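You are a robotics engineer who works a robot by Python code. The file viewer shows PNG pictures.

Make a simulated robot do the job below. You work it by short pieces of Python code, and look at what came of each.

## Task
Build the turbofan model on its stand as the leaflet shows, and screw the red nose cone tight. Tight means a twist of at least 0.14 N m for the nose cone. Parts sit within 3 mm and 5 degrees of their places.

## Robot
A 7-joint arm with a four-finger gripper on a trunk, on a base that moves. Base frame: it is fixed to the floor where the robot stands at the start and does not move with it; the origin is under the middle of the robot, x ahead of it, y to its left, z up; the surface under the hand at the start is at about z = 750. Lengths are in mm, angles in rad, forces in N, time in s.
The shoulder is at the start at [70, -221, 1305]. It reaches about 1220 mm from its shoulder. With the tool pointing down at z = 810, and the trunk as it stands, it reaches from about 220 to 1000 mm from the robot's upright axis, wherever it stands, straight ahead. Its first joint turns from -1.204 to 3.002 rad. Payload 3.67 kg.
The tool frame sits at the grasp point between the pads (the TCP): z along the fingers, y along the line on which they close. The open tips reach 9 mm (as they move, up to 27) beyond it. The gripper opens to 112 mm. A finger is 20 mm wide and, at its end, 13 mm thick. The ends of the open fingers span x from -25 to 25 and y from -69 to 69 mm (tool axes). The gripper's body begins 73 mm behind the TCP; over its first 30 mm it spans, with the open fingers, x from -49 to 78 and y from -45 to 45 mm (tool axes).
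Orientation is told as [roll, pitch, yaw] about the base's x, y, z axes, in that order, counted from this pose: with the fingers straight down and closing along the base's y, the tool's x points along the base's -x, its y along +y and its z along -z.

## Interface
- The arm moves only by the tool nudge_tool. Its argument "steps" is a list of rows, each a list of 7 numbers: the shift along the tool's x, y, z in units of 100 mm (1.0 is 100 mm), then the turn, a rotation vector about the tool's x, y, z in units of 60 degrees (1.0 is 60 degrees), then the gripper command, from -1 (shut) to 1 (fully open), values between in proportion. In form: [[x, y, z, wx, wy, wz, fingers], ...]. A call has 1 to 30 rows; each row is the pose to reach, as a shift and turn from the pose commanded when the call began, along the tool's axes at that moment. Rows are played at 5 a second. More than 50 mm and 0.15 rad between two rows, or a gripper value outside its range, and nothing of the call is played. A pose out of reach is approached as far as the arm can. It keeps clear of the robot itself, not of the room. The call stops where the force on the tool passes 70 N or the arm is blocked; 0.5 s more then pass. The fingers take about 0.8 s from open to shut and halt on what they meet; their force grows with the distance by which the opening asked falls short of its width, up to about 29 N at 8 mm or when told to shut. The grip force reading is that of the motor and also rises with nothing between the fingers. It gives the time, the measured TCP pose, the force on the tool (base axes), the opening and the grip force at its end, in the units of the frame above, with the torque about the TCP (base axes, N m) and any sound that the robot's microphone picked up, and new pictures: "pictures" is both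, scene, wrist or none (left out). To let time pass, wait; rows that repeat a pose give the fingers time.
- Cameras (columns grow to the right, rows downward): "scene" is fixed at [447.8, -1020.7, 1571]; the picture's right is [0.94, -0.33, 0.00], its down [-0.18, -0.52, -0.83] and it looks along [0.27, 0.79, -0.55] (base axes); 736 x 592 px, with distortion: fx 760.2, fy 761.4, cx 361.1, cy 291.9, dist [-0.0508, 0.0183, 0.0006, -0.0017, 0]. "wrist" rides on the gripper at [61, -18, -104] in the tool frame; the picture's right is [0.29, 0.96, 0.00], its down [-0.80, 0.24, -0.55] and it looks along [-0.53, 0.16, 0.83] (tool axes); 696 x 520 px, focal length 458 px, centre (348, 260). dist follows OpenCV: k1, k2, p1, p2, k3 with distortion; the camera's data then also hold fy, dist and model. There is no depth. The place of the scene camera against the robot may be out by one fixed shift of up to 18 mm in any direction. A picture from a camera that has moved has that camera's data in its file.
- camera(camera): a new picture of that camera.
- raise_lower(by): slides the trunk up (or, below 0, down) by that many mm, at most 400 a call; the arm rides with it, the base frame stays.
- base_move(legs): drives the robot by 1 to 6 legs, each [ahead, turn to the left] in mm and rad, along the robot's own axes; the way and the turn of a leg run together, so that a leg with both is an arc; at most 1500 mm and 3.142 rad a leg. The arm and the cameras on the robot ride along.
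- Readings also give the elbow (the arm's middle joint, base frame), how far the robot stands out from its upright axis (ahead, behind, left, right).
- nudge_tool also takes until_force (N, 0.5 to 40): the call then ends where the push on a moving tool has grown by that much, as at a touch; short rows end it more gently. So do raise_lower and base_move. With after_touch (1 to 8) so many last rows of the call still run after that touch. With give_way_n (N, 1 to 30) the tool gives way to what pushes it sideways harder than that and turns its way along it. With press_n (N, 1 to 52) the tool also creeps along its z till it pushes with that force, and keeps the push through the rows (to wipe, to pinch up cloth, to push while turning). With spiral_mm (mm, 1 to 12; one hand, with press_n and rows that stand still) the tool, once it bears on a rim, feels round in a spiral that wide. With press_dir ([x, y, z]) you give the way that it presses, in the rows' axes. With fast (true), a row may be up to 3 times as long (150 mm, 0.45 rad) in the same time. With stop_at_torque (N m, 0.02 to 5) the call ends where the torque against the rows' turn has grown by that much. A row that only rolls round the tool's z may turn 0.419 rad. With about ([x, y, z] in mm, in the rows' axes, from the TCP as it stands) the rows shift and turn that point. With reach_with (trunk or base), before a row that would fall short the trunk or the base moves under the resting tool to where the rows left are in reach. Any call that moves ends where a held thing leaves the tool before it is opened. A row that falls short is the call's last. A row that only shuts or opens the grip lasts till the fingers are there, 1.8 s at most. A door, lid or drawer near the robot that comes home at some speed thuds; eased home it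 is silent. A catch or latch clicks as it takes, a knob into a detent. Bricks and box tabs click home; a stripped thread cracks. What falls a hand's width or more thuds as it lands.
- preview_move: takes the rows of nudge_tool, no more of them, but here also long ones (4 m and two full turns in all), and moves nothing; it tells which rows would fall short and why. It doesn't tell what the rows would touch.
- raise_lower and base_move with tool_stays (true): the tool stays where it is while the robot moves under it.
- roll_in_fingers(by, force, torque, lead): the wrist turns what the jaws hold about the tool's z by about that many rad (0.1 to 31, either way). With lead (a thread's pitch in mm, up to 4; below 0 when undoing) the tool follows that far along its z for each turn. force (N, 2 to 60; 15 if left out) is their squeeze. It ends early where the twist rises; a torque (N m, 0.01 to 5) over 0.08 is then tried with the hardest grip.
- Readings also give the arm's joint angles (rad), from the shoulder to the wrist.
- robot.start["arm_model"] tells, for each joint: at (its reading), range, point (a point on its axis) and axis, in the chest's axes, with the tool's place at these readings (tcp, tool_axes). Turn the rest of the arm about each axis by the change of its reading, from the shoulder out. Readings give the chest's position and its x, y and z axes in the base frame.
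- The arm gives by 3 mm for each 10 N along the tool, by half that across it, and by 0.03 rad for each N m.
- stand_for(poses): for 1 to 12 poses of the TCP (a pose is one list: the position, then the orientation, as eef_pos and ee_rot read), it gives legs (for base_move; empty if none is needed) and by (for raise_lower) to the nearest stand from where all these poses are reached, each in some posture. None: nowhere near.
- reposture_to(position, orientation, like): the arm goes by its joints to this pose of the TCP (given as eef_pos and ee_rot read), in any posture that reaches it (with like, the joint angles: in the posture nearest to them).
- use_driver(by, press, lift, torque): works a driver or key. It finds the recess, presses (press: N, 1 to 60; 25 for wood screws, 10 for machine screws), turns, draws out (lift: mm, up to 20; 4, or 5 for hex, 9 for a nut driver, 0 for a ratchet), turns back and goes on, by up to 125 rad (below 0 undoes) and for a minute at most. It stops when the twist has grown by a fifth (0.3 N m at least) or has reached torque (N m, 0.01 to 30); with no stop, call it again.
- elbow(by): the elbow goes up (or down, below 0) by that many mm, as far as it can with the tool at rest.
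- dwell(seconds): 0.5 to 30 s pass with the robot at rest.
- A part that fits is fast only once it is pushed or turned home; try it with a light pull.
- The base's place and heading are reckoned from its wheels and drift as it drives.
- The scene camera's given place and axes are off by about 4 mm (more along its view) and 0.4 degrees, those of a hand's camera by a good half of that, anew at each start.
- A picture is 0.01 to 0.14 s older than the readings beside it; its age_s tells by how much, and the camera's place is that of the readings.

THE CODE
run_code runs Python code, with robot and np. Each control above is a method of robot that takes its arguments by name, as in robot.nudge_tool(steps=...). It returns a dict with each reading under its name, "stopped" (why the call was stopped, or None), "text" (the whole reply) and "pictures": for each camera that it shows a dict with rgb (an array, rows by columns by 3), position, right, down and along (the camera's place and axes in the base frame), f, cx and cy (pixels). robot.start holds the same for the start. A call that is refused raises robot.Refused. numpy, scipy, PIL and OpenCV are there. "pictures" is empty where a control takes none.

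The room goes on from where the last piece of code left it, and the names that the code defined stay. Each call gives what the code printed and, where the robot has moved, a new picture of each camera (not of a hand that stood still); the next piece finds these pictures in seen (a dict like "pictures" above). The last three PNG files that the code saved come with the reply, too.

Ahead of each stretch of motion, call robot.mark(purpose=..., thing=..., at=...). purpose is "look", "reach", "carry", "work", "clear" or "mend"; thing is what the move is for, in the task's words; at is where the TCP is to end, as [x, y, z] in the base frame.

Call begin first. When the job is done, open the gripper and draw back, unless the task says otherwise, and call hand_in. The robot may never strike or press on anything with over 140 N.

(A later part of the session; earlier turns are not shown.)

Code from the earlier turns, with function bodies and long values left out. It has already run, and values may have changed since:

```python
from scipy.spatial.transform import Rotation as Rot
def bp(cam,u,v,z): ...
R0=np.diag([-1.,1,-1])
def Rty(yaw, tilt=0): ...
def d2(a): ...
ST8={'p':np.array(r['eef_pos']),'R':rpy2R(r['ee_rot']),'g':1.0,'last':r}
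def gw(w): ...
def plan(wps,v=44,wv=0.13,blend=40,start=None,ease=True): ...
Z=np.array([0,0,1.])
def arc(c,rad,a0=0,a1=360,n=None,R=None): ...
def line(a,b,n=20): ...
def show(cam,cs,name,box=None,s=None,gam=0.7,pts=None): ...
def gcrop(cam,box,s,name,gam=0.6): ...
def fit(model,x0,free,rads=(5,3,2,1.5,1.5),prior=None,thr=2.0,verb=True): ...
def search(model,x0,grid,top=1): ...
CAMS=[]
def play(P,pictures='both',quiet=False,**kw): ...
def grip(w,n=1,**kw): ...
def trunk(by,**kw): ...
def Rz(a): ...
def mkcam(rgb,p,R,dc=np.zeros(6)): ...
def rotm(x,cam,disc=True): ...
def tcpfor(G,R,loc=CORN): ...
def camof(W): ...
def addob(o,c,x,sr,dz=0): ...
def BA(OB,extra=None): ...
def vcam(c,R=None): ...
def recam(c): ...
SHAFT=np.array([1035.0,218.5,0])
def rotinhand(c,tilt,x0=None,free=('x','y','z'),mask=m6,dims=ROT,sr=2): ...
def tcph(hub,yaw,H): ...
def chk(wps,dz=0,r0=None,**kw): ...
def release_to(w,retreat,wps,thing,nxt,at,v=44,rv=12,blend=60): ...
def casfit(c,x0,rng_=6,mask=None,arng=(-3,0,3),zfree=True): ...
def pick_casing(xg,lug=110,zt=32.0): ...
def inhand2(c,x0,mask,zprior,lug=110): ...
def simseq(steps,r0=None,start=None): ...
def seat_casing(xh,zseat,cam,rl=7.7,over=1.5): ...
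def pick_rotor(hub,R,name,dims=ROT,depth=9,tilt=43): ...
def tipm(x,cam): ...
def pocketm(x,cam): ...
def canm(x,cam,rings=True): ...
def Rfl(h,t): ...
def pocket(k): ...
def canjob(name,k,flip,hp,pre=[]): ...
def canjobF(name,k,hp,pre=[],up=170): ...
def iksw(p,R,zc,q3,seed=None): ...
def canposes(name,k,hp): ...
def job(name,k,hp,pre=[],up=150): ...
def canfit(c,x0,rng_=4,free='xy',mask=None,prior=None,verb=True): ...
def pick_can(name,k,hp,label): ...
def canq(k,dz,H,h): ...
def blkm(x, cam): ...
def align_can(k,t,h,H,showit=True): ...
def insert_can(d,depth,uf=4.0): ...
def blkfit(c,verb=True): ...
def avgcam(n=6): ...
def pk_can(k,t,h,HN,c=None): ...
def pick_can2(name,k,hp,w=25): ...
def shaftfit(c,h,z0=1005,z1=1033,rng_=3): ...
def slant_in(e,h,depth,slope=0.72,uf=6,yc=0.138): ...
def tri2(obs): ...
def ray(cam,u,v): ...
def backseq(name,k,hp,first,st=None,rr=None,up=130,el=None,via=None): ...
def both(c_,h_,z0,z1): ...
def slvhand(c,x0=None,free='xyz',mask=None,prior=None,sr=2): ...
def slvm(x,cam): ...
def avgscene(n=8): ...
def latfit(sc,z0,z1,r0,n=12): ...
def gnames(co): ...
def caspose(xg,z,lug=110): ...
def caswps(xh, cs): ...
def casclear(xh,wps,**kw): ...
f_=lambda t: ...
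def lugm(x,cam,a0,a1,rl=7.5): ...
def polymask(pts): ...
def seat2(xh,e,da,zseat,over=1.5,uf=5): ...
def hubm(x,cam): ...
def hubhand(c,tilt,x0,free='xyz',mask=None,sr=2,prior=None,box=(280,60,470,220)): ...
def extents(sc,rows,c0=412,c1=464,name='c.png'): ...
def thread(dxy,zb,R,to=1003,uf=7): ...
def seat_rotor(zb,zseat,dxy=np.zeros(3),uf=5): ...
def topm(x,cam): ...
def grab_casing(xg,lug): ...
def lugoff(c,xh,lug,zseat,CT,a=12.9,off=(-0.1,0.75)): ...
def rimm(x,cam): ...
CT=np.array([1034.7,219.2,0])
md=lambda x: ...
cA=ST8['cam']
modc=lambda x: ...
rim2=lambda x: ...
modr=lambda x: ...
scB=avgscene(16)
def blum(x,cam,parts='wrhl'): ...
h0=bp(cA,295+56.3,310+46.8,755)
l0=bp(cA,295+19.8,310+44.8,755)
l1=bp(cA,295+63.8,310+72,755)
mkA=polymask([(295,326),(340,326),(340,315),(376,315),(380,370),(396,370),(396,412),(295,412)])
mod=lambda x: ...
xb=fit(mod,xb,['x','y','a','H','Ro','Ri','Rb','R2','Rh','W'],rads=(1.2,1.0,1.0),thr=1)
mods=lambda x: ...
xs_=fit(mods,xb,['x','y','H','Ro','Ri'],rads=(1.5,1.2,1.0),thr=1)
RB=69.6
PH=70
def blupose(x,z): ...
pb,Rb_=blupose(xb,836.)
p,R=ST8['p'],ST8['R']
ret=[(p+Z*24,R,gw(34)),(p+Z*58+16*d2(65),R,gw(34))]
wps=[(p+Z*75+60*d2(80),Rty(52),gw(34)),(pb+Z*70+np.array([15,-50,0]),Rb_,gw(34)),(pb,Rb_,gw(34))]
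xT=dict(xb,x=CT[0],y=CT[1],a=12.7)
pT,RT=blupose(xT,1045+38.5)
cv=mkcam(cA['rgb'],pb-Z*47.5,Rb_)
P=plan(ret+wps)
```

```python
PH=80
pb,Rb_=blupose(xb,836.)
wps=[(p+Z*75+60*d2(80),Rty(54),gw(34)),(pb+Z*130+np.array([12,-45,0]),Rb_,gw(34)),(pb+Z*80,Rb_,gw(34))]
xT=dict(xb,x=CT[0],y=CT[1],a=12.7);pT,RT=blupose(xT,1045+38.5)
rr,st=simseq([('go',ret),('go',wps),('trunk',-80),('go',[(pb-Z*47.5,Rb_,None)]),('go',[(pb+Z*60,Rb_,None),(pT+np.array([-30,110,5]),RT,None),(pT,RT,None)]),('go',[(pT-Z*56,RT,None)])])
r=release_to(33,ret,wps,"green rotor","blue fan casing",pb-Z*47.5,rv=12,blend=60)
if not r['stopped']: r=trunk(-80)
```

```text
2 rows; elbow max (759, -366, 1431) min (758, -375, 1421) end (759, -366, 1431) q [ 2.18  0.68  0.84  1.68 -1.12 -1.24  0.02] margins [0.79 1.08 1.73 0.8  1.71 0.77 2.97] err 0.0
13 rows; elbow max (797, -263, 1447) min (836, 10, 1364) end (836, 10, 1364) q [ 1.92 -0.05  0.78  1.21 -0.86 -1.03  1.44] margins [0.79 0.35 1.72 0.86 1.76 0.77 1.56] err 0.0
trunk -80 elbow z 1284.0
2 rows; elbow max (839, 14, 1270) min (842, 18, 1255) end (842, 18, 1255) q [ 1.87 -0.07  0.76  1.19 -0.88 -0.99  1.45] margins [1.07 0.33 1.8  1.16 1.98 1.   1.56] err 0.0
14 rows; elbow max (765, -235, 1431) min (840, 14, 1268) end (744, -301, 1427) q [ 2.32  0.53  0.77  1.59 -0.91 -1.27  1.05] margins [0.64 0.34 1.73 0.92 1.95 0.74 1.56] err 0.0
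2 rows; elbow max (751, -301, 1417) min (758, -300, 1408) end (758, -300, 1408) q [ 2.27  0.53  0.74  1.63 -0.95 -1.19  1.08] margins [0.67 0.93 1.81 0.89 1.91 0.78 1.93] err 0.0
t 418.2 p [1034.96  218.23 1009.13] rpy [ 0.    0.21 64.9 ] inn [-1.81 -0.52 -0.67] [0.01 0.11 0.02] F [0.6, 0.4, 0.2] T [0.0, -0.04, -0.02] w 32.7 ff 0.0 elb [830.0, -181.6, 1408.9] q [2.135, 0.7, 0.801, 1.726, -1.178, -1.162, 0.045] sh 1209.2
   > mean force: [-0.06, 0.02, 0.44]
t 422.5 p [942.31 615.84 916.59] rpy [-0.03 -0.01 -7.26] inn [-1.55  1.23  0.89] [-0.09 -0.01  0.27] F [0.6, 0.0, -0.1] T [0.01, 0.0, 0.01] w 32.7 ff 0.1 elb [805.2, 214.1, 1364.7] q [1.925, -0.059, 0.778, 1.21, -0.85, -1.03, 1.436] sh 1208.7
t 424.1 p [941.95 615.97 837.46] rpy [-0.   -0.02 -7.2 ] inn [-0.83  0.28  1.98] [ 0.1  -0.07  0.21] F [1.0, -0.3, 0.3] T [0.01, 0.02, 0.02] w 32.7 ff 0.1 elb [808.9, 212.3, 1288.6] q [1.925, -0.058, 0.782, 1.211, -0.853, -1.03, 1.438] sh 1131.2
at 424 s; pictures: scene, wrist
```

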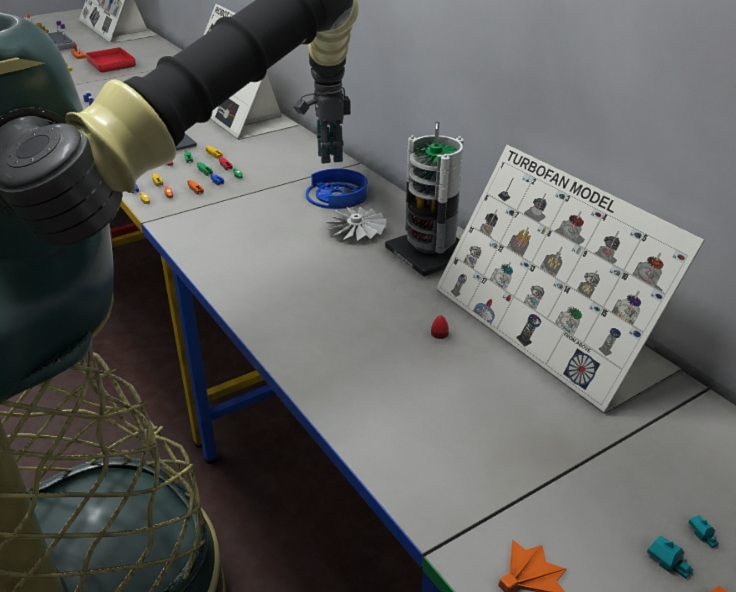

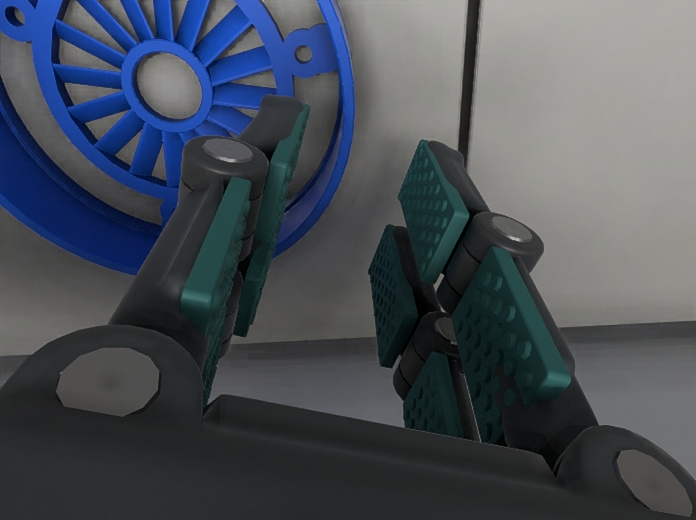

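```python
cB=avgcam(6)
mkB=~polymask([(262,92),(312,100),(305,135),(280,225),(250,340),(100,340),(160,225),(180,190),(180,140),(236,132)])
def blum2(x,cam):
    Rp=Rot.from_rotvec(np.radians([x.get('rx',0),x.get('ry',0),0])).as_matrix()
    c=np.array([x['x'],x['y'],x['z']]);a=x['a'];H=Z*x['H'];hf=Z*x['hf'];W=x['W']
    cs=[arc(H,x['Ro'],a-W+2,a+W-2,90),arc(H,x['Ri'],a-W+2,a+W-2,90)]
    cs+=[arc(hf,x['Ro'],a+W+5,a+355-W,30),arc(hf,x['Rb'],a+W+5,a+355-W,30),arc(hf,x['R2'],a+122,a+238,26),arc(hf,x['R2'],a+12,a+98,18),arc(hf,x['R2'],a-98,a-12,18)]
    cs+=[arc(hf,x['Rh'],n=36),arc(hf,x['Rr'],n=36),arc(hf,x['R1'],n=70)]
    for k in(0,1,-1):
        b=a+k*110;cs.append(arc(Z*x['hl']+56*d2(b),x['rl'],n=16))
        for s in(1,-1): cs.append(line(Z*x['hl']+63*d2(b)+s*x['bw']*d2(b+90),Z*x['hl']+67*d2(b)+s*x['bw']*d2(b+90),4));cs.append(arc(Z*x['hl']+56*d2(b),x['rL'],b+s*60,b+s*120,6))
    return [(P@Rp.T+c,T@Rp.T) for P,T in cs]
xb.update(Rr=17.5,R1=43.,rL=8.5,bw=8.)
mod=lambda x:[(cB,blum2(x,cB),mkB)]
xb=search(mod,xb,{'x':np.arange(-3,3.1,.75),'y':np.arange(-3,3.1,.75),'a':[-1,0,1]})
xb=fit(mod,xb,['x','y','a','H','hf','hl','Ro','Ri','Rh','Rr','R1','R2','rl','rL','bw'],rads=(3,2,1.5,1.2),thr=1,prior={'hf':(5,0.5),'hl':(5,0.7),'Ro':(74,0.3),'R2':(50,.3)})
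show(cB,blum2(xb,cB),'a.png',box=(0,0,380,290),s=3.5,gam=0.6)
```

```text
search [(855, [-0.8, -1.5, 0.0]), (828, [0.0, -1.5, 0.0]), (806, [-0.8, -1.5, -1.0])]
{'x': (934.47, 0.05), 'y': (543.94, 0.06), 'a': (2.56, 0.03), 'H': (31.41, 0.15), 'hf': (3.48, 0.18), 'hl': (3.6, 0.15), 'Ro': (73.96, 0.08), 'Ri': (69.93, 0.08), 'Rh': (13.4, 0.05), 'Rr': (17.69, 0.06), 'R1': (43.21, 0.06), 'R2': (50.05, 0.07), 'rl': (3.33, 0.04), 'rL': (8.47, 0.05), 'bw': (8.53, 0.1)} n 278 / 552 med 0.17
at 424 s; pictures: a.png
```

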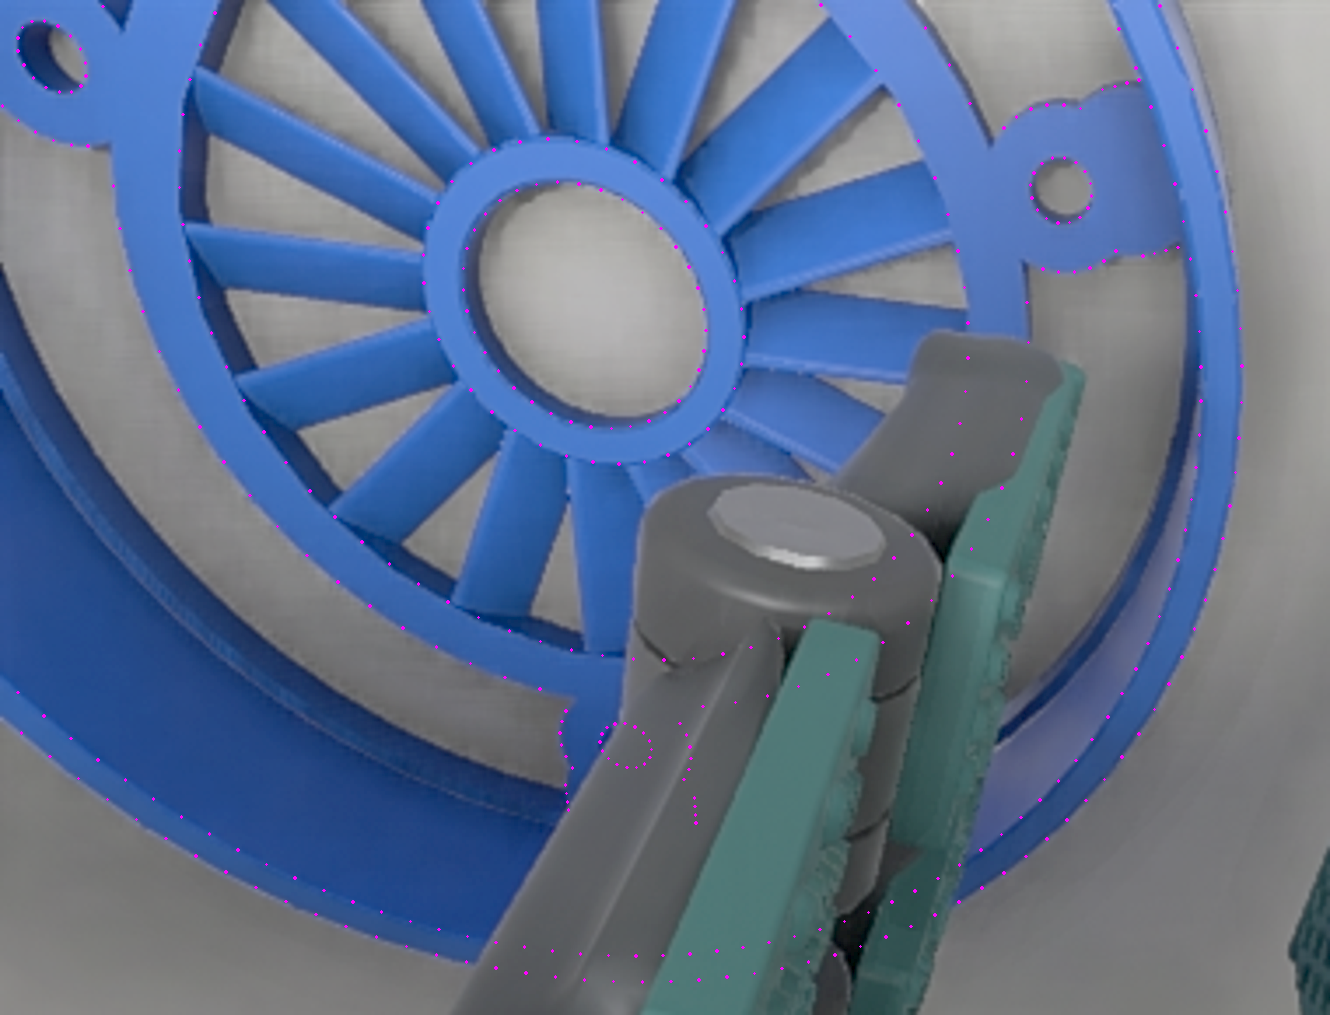

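```python
xb.update(z=748.5,hf=5.,hl=5.1,H=32.9)
pg,Rb_=blupose(xb,787.3)
robot.mark(purpose="reach",thing="blue fan casing",at=pg.tolist())
P=plan([(pg+Z*24,Rb_,gw(28))],v=12,ease=False);P+=plan([(pg,Rb_,gw(24))],v=5,ease=False,start=P[-1])
r=play(P,until_force=8,pictures='wrist')
if not r['stopped']:
    r=grip(None)
    cB2=avgcam(6);show(cB2,blum2(xb,cB2),'a.png',box=(0,0,420,380),s=3,gam=0.6)
```

```text
t 426.8 p [943.52 613.04 787.2 ] rpy [-0.    0.02 -7.48] inn [ 0.1   0.25 -0.28] [ 0.    0.1  -0.17] F [-0.4, -0.4, 0.1] T [0.03, 0.0, 0.01] w 24.2 ff 0.1 elb [814.6, 222.1, 1256.5] q [1.869, -0.07, 0.75, 1.196, -0.869, -0.983, 1.447] sh 1129.1
t 427.6 p [943.66 613.1  787.03] rpy [-0.01  0.04 -7.5 ] inn [ 0.48  0.2  -0.58] [-0.01  0.07 -0.12] F [-0.4, -0.7, 0.0] T [0.0, 0.0, 0.01] w 9.7 ff 28.6 elb [814.6, 222.1, 1256.5] q [1.869, -0.07, 0.75, 1.194, -0.869, -0.983, 1.447] sh 1129.1
   > mean force: [-0.08, -0.12, 0.17]
at 428 s; pictures: scene, wrist, a.png
```

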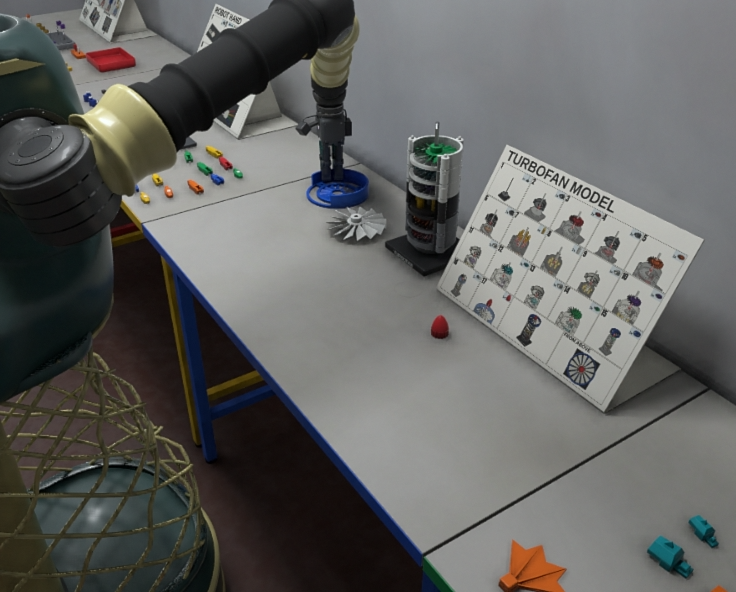

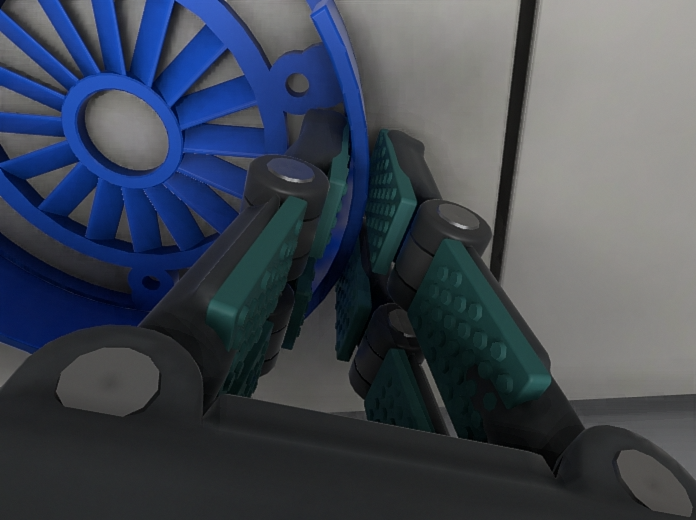

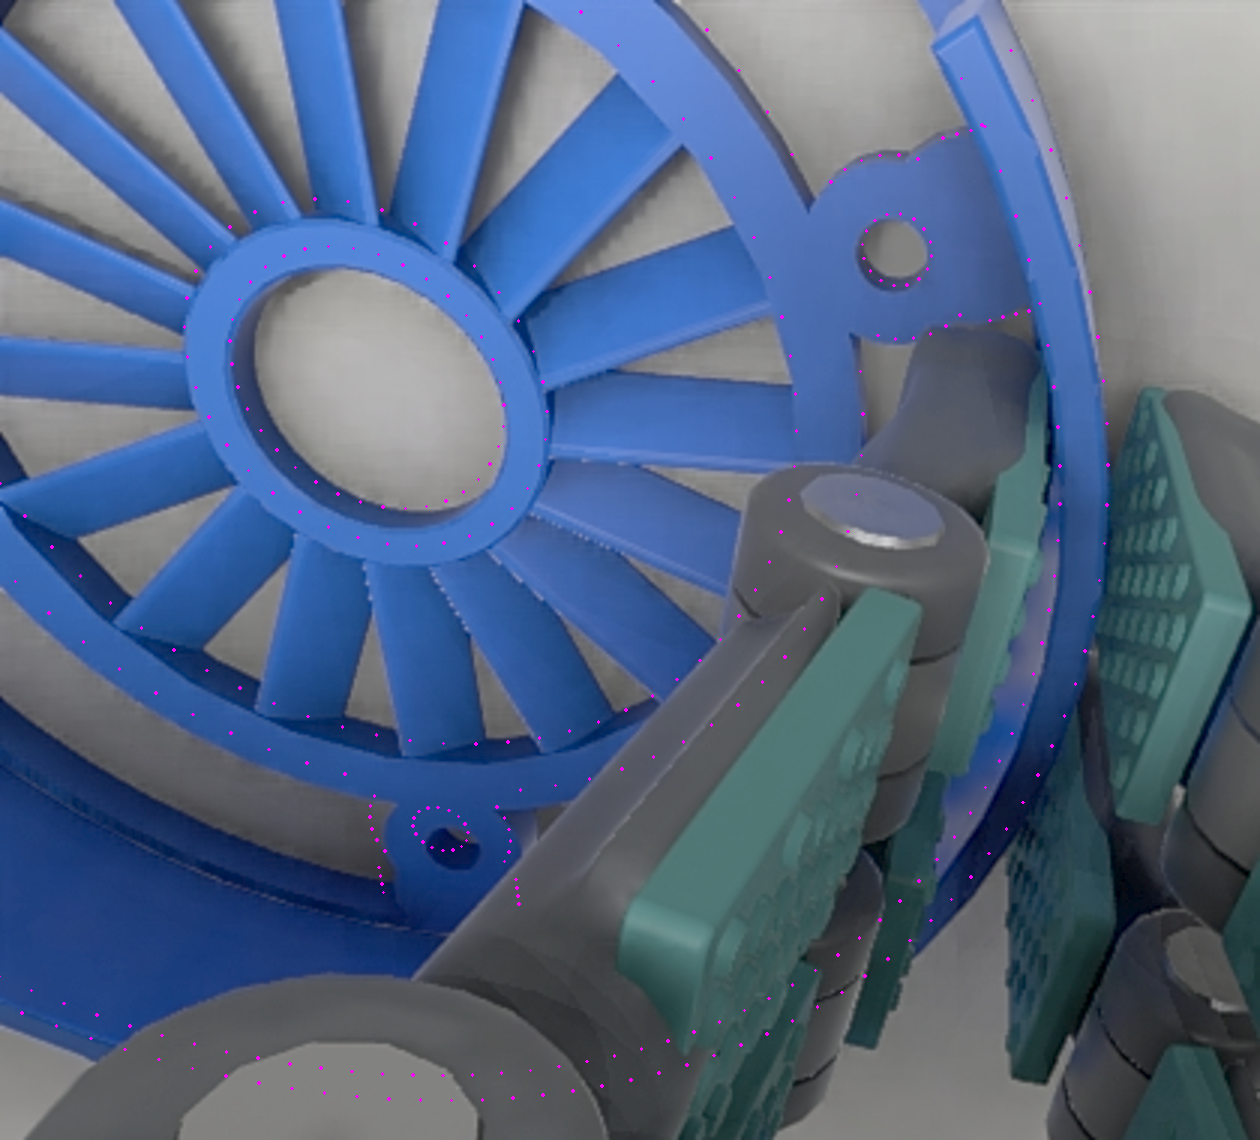

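```python
mkB2=polymask([(0,0),(372,0),(372,200),(362,240),(352,240),(352,110),(305,108),(296,140),(280,154),(246,156),(242,205),(135,322),(60,330),(20,352),(0,352)])
def bluhand(c,x0,sr=True):
    cv=vcam(c,Rty(0,0));mod=lambda x:[(cv,blum2(x,cv),mkB2)]
    x=x0
    if sr: x=search(mod,x0,{'x':np.arange(-3,3.1,1),'y':np.arange(-2,2.1,1),'a':np.arange(-3,3.1,1)})
    x=fit(mod,x,['x','y','z','a','rx','ry'],rads=(4,3,2,1.5,1.2),thr=1);show(cv,blum2(x,cv),'a.png',box=(0,0,420,380),s=3,gam=0.6);return x
xh0=dict(xb,x=0,y=-RB,z=-38.6,a=10.,rx=0,ry=0)
xhB=bluhand(cB2,xh0)
```

```text
search [(579, [2.0, 0.0, 2.0]), (559, [2.0, 0.0, 1.0]), (542, [3.0, 0.0, 2.0])]
{'x': (2.05, 0.08), 'y': (-69.31, 0.05), 'z': (-37.75, 0.15), 'a': (11.85, 0.04), 'rx': (0.09, 0.11), 'ry': (-0.52, 0.1)} n 197 / 552 med 0.28
at 428 s; pictures: a.png
```

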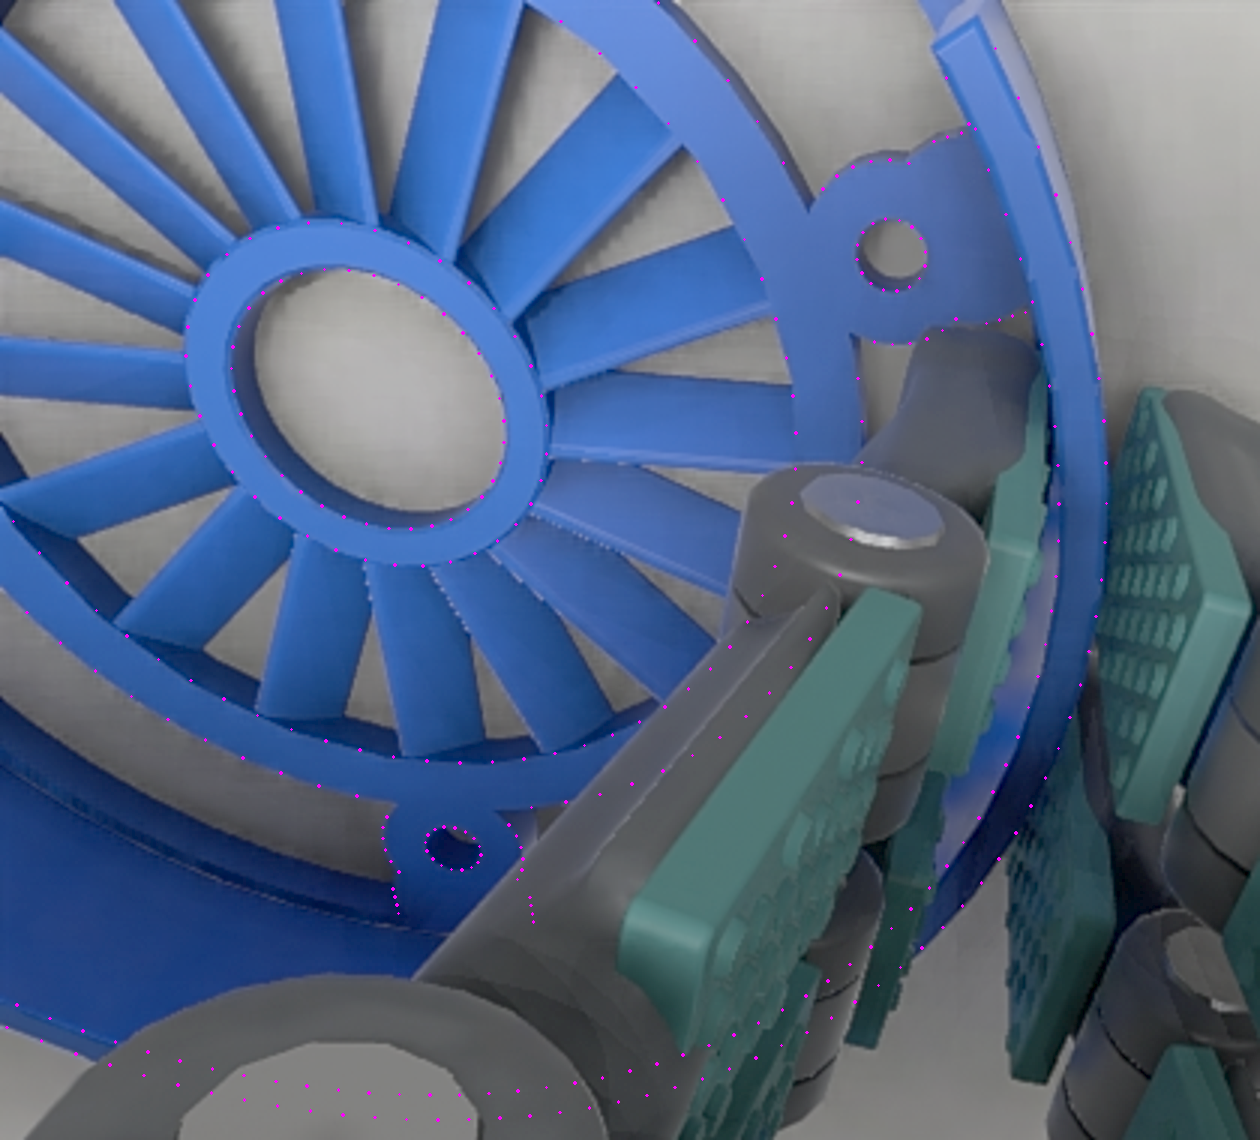

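```python
def blutool(xh,C,a,zb):
    # tool pose so that the casing is level, centre C, key a, bottom zb
    Rp=Rot.from_rotvec(np.radians([xh['rx'],xh['ry'],0])).as_matrix()
    M=Rz(a-xh['a'])@Rp.T
    return np.array([C[0],C[1],zb])-M@np.array([xh['x'],xh['y'],xh['z']]),M@R0
pT,RT=blutool(dict(xhB,rx=0,ry=0),CT,12.7,1049)
p=ST8['p']
wps=[(p+Z*70,None,None),(pT+np.array([-45,150,-5]),RT,None),(pT+np.array([-12,45,10]),RT,None),(pT,RT,None)]
P=plan(wps,v=40,blend=70)
for q,R_,g in P:
    c=q+(R_@R0.T)@np.array([xhB['x'],xhB['y'],xhB['z']]);print(np.round(c),round(np.hypot(*(c-SHAFT)[:2])),round(np.hypot(c[0]-920,c[1]-365)),end=' | ')
_=chk(wps,blend=70)
```

```text
[937. 544. 770.] 340 180 | [937. 542. 807.] 338 178 | [942. 528. 840.] 323 164 | [948. 505. 869.] 299 143 | [955. 482. 899.] 276 122 | [962. 459. 928.] 252 103 | [969. 436. 957.] 228 87 | [976. 414. 987.] 204 74 | [ 983.  390. 1015.] 179 68 | [ 992.  363. 1036.] 150 72 | [1002.  331. 1049.] 117 88 | [1013.  296. 1054.] 80 116 | [1024.  260. 1057.] 43 147 | [1031.  233. 1052.] 15 172 | [1035.  219. 1049.] 1 186 | 14 rows; elbow max (762, -234, 1437) min (840, 14, 1270) end (742, -299, 1431) q [ 2.34  0.52  0.76  1.59 -0.9  -1.26  1.08] margins [0.63 0.34 1.73 0.92 1.96 0.74 1.56] err 0.0
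at 428 s; pictures: none, as the robot has not moved
```

```python
robot.mark(purpose="carry",thing="blue fan casing",at=(pT-Z*60.4).tolist())
r=play(P)
cB3=avgcam(6);xhB=bluhand(cB3,xhB)
print(ST8['p']+(ST8['R']@R0.T)@np.array([xhB['x'],xhB['y'],xhB['z']]))
```

```text
t 431.1 p [1031.33  287.48 1085.72] rpy [ 0.04 -0.    0.85] inn [-0.45 -1.55 -1.61] [ 0.24  0.   -0.04] F [-0.7, -0.8, 0.0] T [0.04, -0.04, 0.01] w 9.7 ff 29.1 elb [789.6, -109.8, 1430.3] q [2.339, 0.522, 0.754, 1.599, -0.897, -1.258, 1.077] sh 1128.3
search [(651, [0.0, 0.0, 0.0]), (613, [0.0, 0.0, 1.0]), (562, [0.0, 0.0, -1.0])]
{'x': (2.09, 0.07), 'y': (-69.33, 0.05), 'z': (-37.85, 0.14), 'a': (11.89, 0.05), 'rx': (0.04, 0.11), 'ry': (-0.44, 0.1)} n 191 / 552 med 0.27
[1034.44  218.21 1047.82]
at 431 s; pictures: scene, wrist, a.png
```

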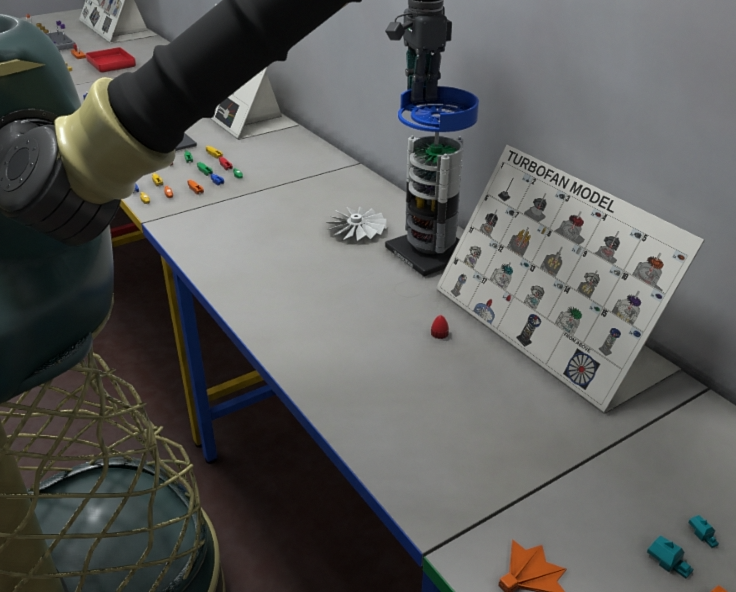

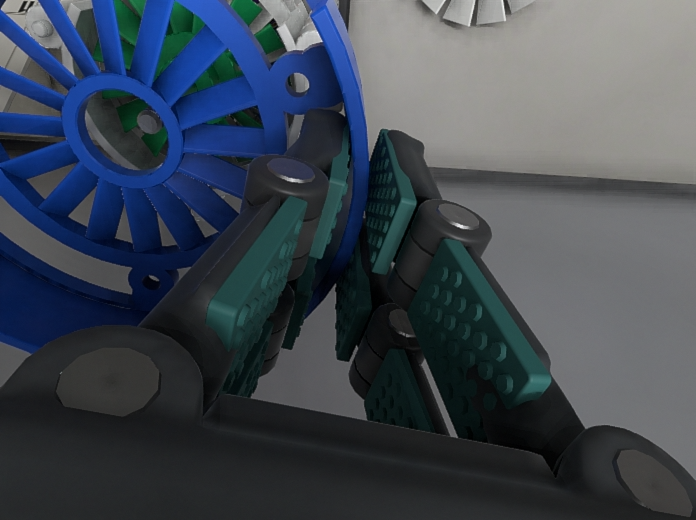

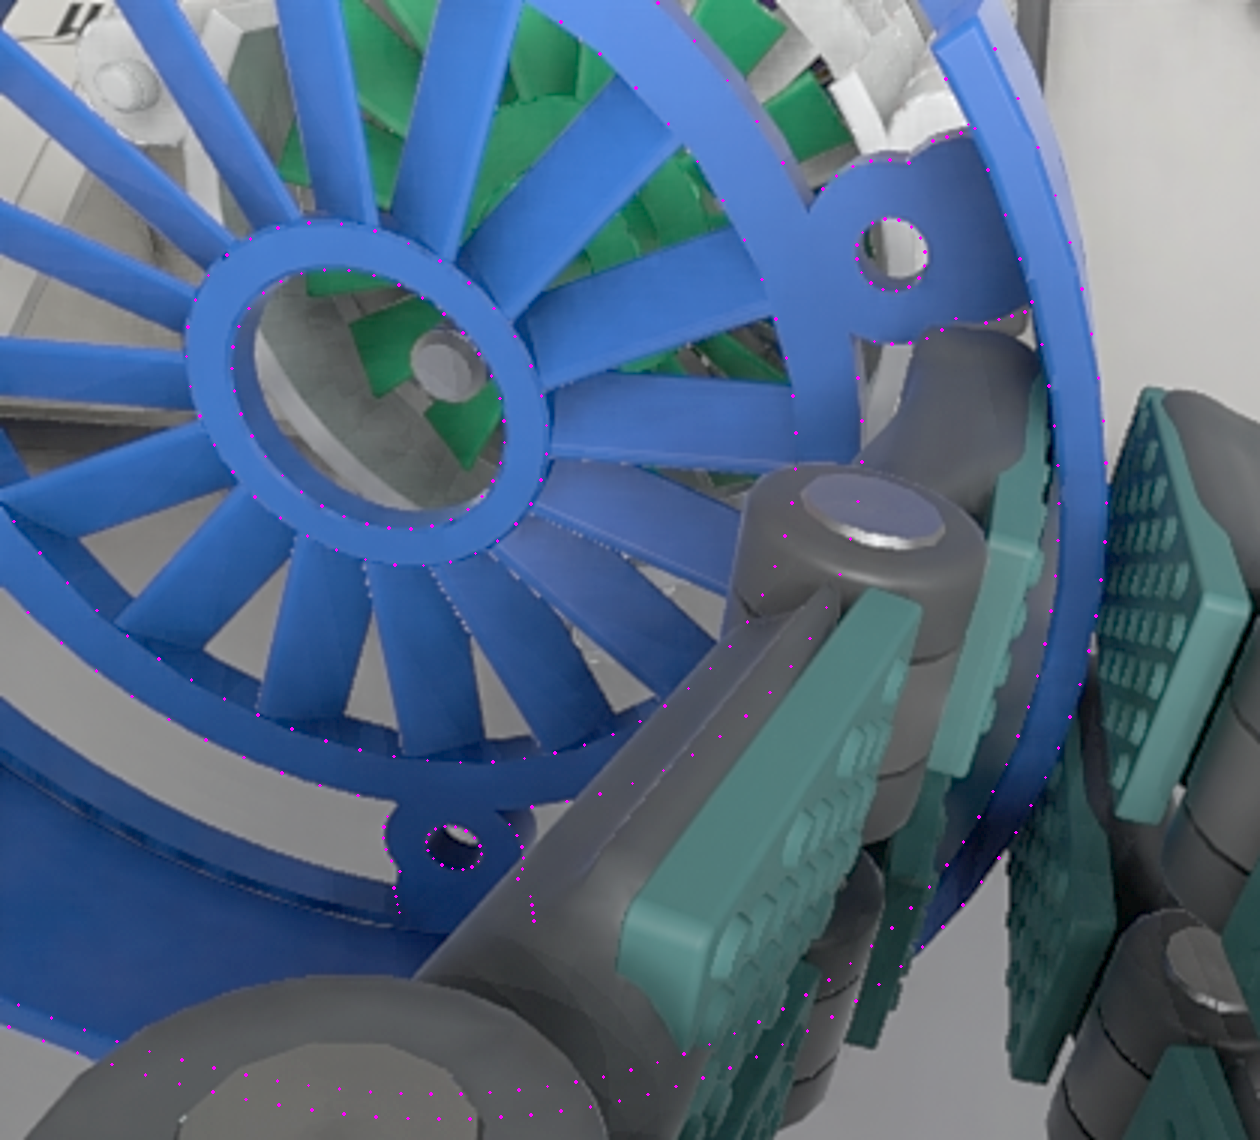

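```python
def stackm(x,cam):
    c=np.array([x['x'],x['y'],x['z']]);a=x['a'];cs=[arc(c,46,a-124,a+124,80),arc(c,49.8,a-98,a-12,30),arc(c,49.8,a+12,a+98,30)]
    for k in(0,1,-1):
        L=c+56*d2(a+110*k);cs+=[arc(L,7.6,a+110*k-130,a+110*k+130,20),arc(L+Z*5.4,2.3,n=10),arc(L,2.9,n=10)]
    return cs+[arc(c,11.8,n=24)]
xS=dict(x=CT[0],y=CT[1],z=988.6,a=12.7)
show(cB3,stackm(xS,cB3)+[arc(SHAFT+Z*1036.5,3.0,n=12),arc(SHAFT+Z*1035.5,3.9,n=12)],'a.png',box=(0,0,360,200),s=4,gam=0.8)
print(bp(cB3,446/3,366/3,1036.5),bp(cB3,126/3,86/3,994),CT+56*d2(12.7-110))
```

```text
[1034.78  220.49 1036.5 ] [1028.09  165.55  994.  ] [1027.58  163.65    0.  ]
at 431 s; pictures: a.png
```

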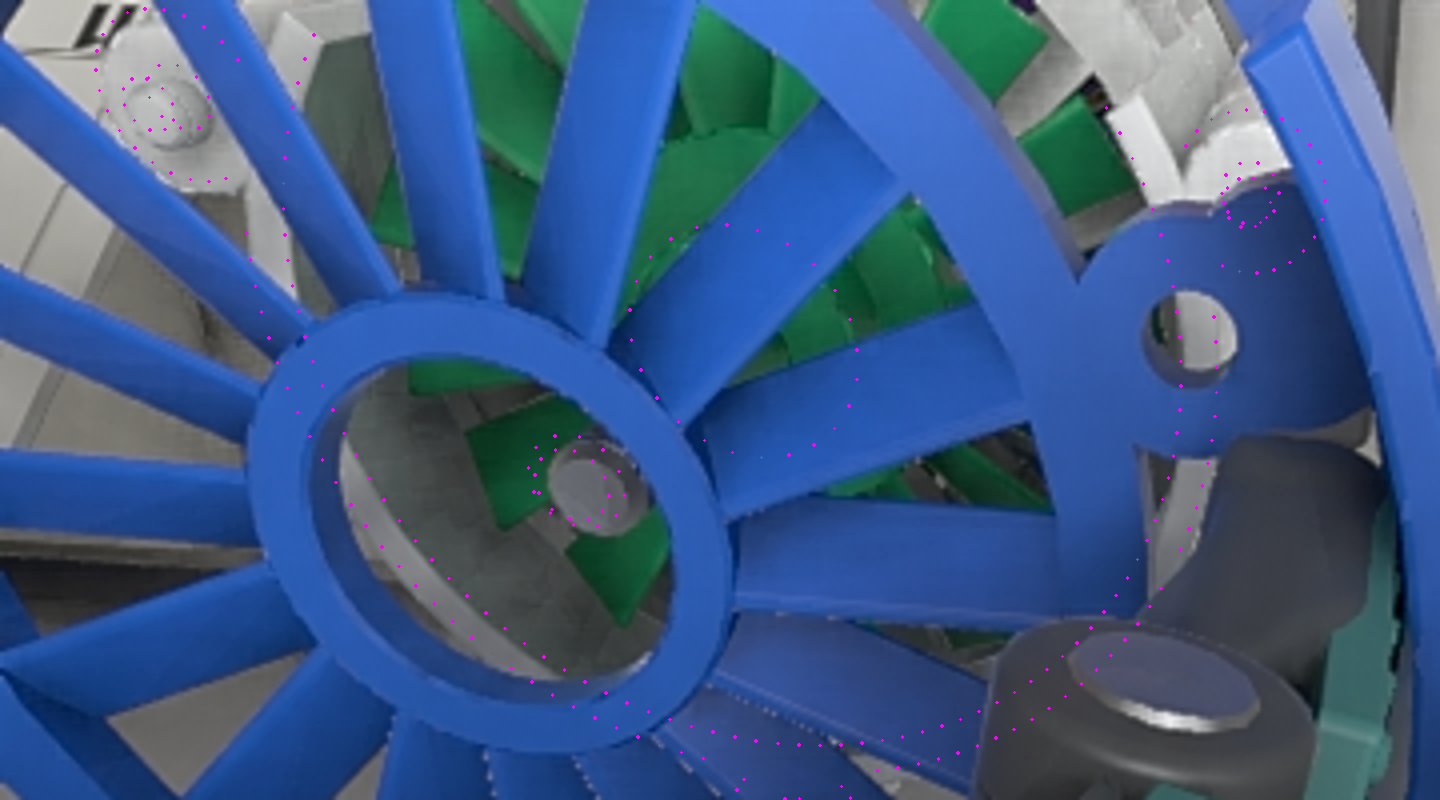

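```python
r=trunk(-47.5,until_force=8)
cB4=avgcam(8);xhB=bluhand(cB4,xhB,sr=False)
print(ST8['p']+(ST8['R']@R0.T)@np.array([xhB['x'],xhB['y'],xhB['z']]))
show(cB4,stackm(xS,cB4)+[arc(SHAFT+Z*1036.5,3.0,n=12),arc(SHAFT+Z*1035.5,3.9,n=12)],'a.png',box=(0,0,360,320),s=4,gam=0.7)
gcrop(cB4,(260,45,340,125),12,'b.png',0.8)
```

```text
t 434.5 p [1031.32  287.14 1038.45] rpy [ 0.08 -0.02  0.84] inn [-0.01 -0.81  0.55] [ 0.2  -0.11 -0.03] F [0.8, -0.1, -0.1] T [0.06, 0.02, 0.0] w 9.7 ff 28.6 elb [792.6, -112.8, 1387.1] q [2.337, 0.522, 0.749, 1.6, -0.897, -1.251, 1.077] sh 1085.7
{'x': (2.19, 0.08), 'y': (-69.32, 0.05), 'z': (-38.06, 0.14), 'a': (11.85, 0.04), 'rx': (0.04, 0.12), 'ry': (-0.46, 0.1)} n 186 / 552 med 0.27
[1034.54  217.91 1000.3 ]
at 435 s; pictures: scene, wrist, a.png, b.png
```

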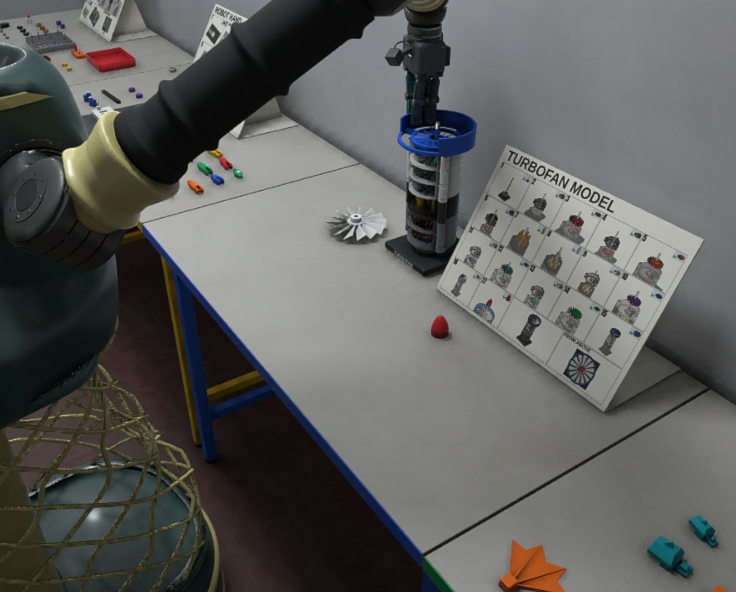

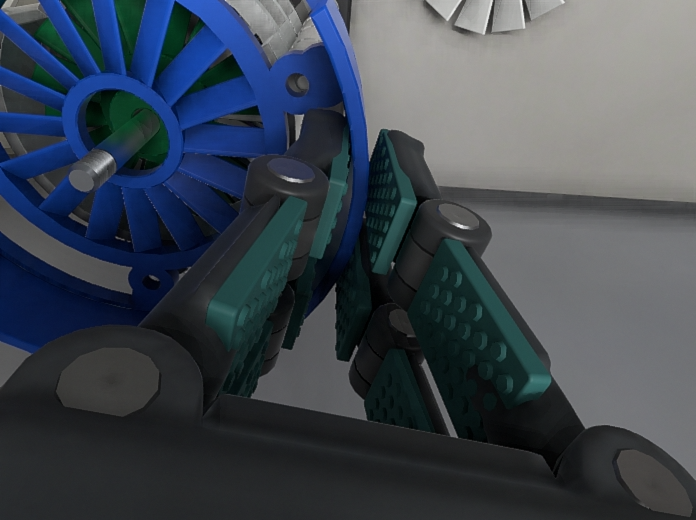

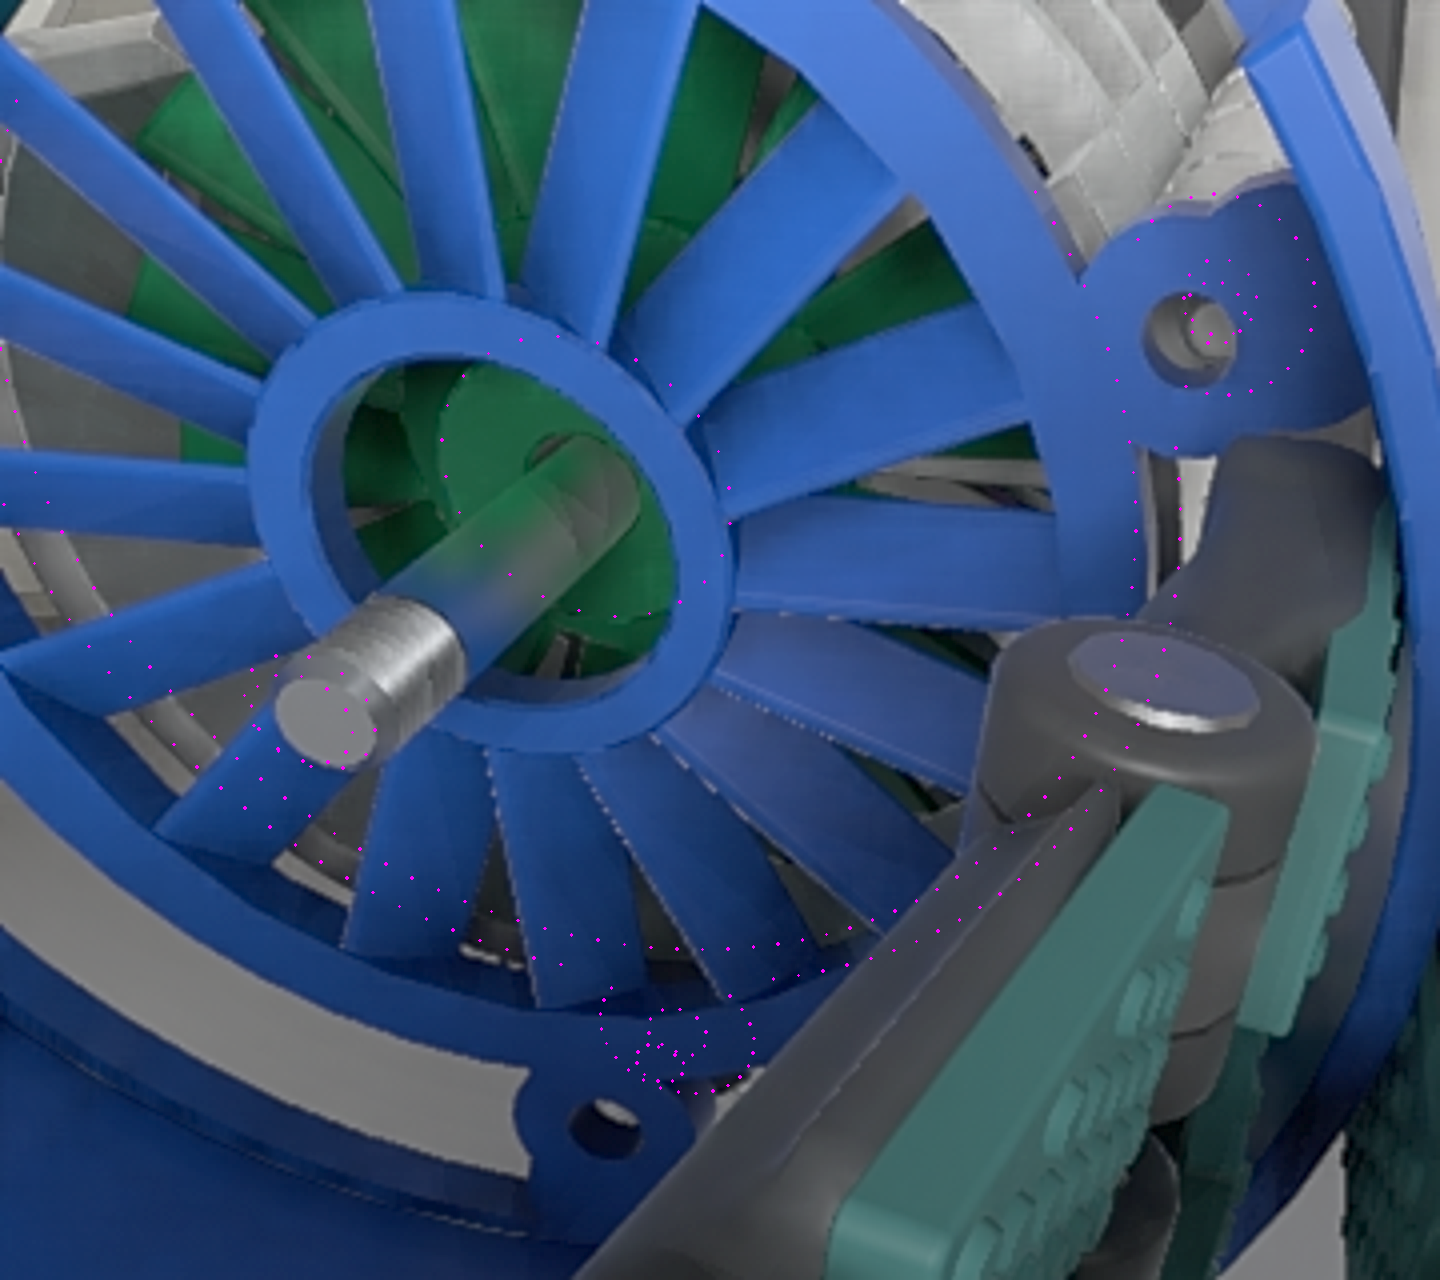

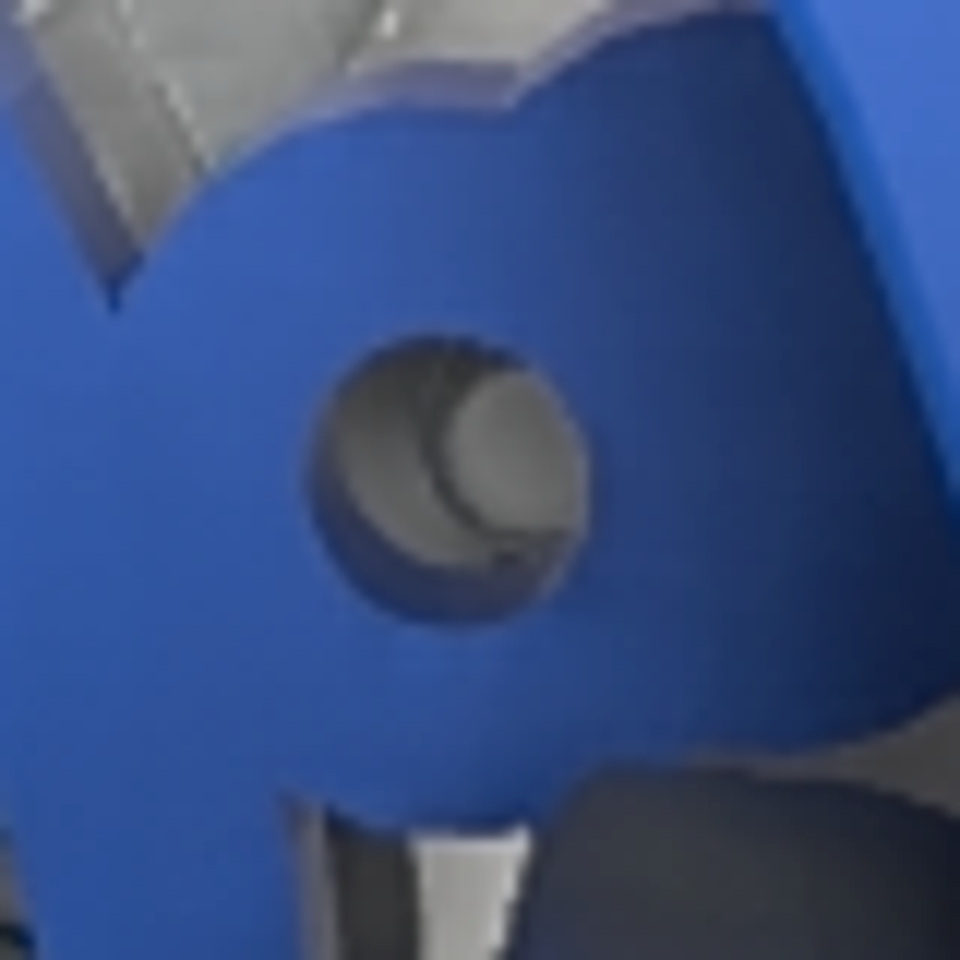

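```python
import cv2
im=cB4['rgb'].astype(int);isb=(im[...,2]-im[...,0]>22)&(im[...,2]-im[...,1]>12)
mkS=~cv2.dilate(isb.astype(np.uint8),np.ones((5,5),np.uint8)).astype(bool)&mkB2
def stackm2(x,cam):
    c=np.array([x['x'],x['y'],x['z']]);a=x['a'];cs=[arc(c,46,a-124,a+124,250),arc(c,49.8,a-98,a-12,100),arc(c,49.8,a+12,a+98,100)]
    L=c+56*d2(a+110);cs+=[arc(L+Z*5.4,x['rp'],n=30)]
    g=np.array([x['gx'],x['gy'],x['z']+x['gz']])
    return cs+[arc(g,11.9,n=60),arc(g,4.4,100,250,14)]
mod=lambda x:[(cB4,stackm2(x,cB4),mkS)]
xS=dict(x=CT[0]+0.7,y=CT[1],z=989.3,a=12.7,rp=2.2,gx=CT[0],gy=CT[1],gz=0.)
xS=search(mod,xS,{'x':np.arange(-1.5,1.6,.5),'y':np.arange(-1.5,1.6,.5),'z':[-1,0,1]})
xS=fit(mod,xS,['x','y','z','a','rp','gx','gy'],rads=(2.5,2,1.5,1.2),thr=1,prior={'a':(12.7,0.4)})
show(cB4,stackm2(xS,cB4),'a.png',box=(0,0,360,320),s=4,gam=0.7)
hole=lambda k:ST8['p']+(ST8['Rm']@R0.T)@(np.array([xhB['x'],xhB['y'],xhB['z']])+56*d2(xhB['a']+110*k))
print('post',bp(cB4,303.7,82.0,xS['z']+5.4),'hole',hole(1),'centre',ST8['p']+(ST8['Rm']@R0.T)@np.array([xhB['x'],xhB['y'],xhB['z']]))
for k in(0,1,-1):print(k,np.array([xS['x'],xS['y'],xS['z']])+56*d2(xS['a']+110*k)-hole(k))
print('tip',bp(cB4,325/4-.5,722/4-.5,xS['z']+47.6))
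```

```text
search [(325, [np.float64(0.5), np.float64(0.5), -1.0]), (301, [np.float64(1.0), np.float64(0.5), -1.0]), (301, [np.float64(0.5), np.float64(1.0), 0.0])]
{'x': (1035.97, 0.09), 'y': (219.54, 0.05), 'z': (988.09, 0.09), 'a': (12.66, 0.09), 'rp': (2.02, 0.06), 'gx': (1035.45, 0.08), 'gy': (218.74, 0.07)} n 112 / 554 med 0.2
post [1005.74  266.75  993.49] hole [1004.35  265.16 1000.25] centre [1034.57  218.02 1000.1 ]
0 [  1.4    1.52 -12.17]
1 [  1.4    1.53 -12.15]
-1 [  1.38   1.52 -11.76]
tip [1035.25  219.48 1035.69]
at 435 s; pictures: a.png
```

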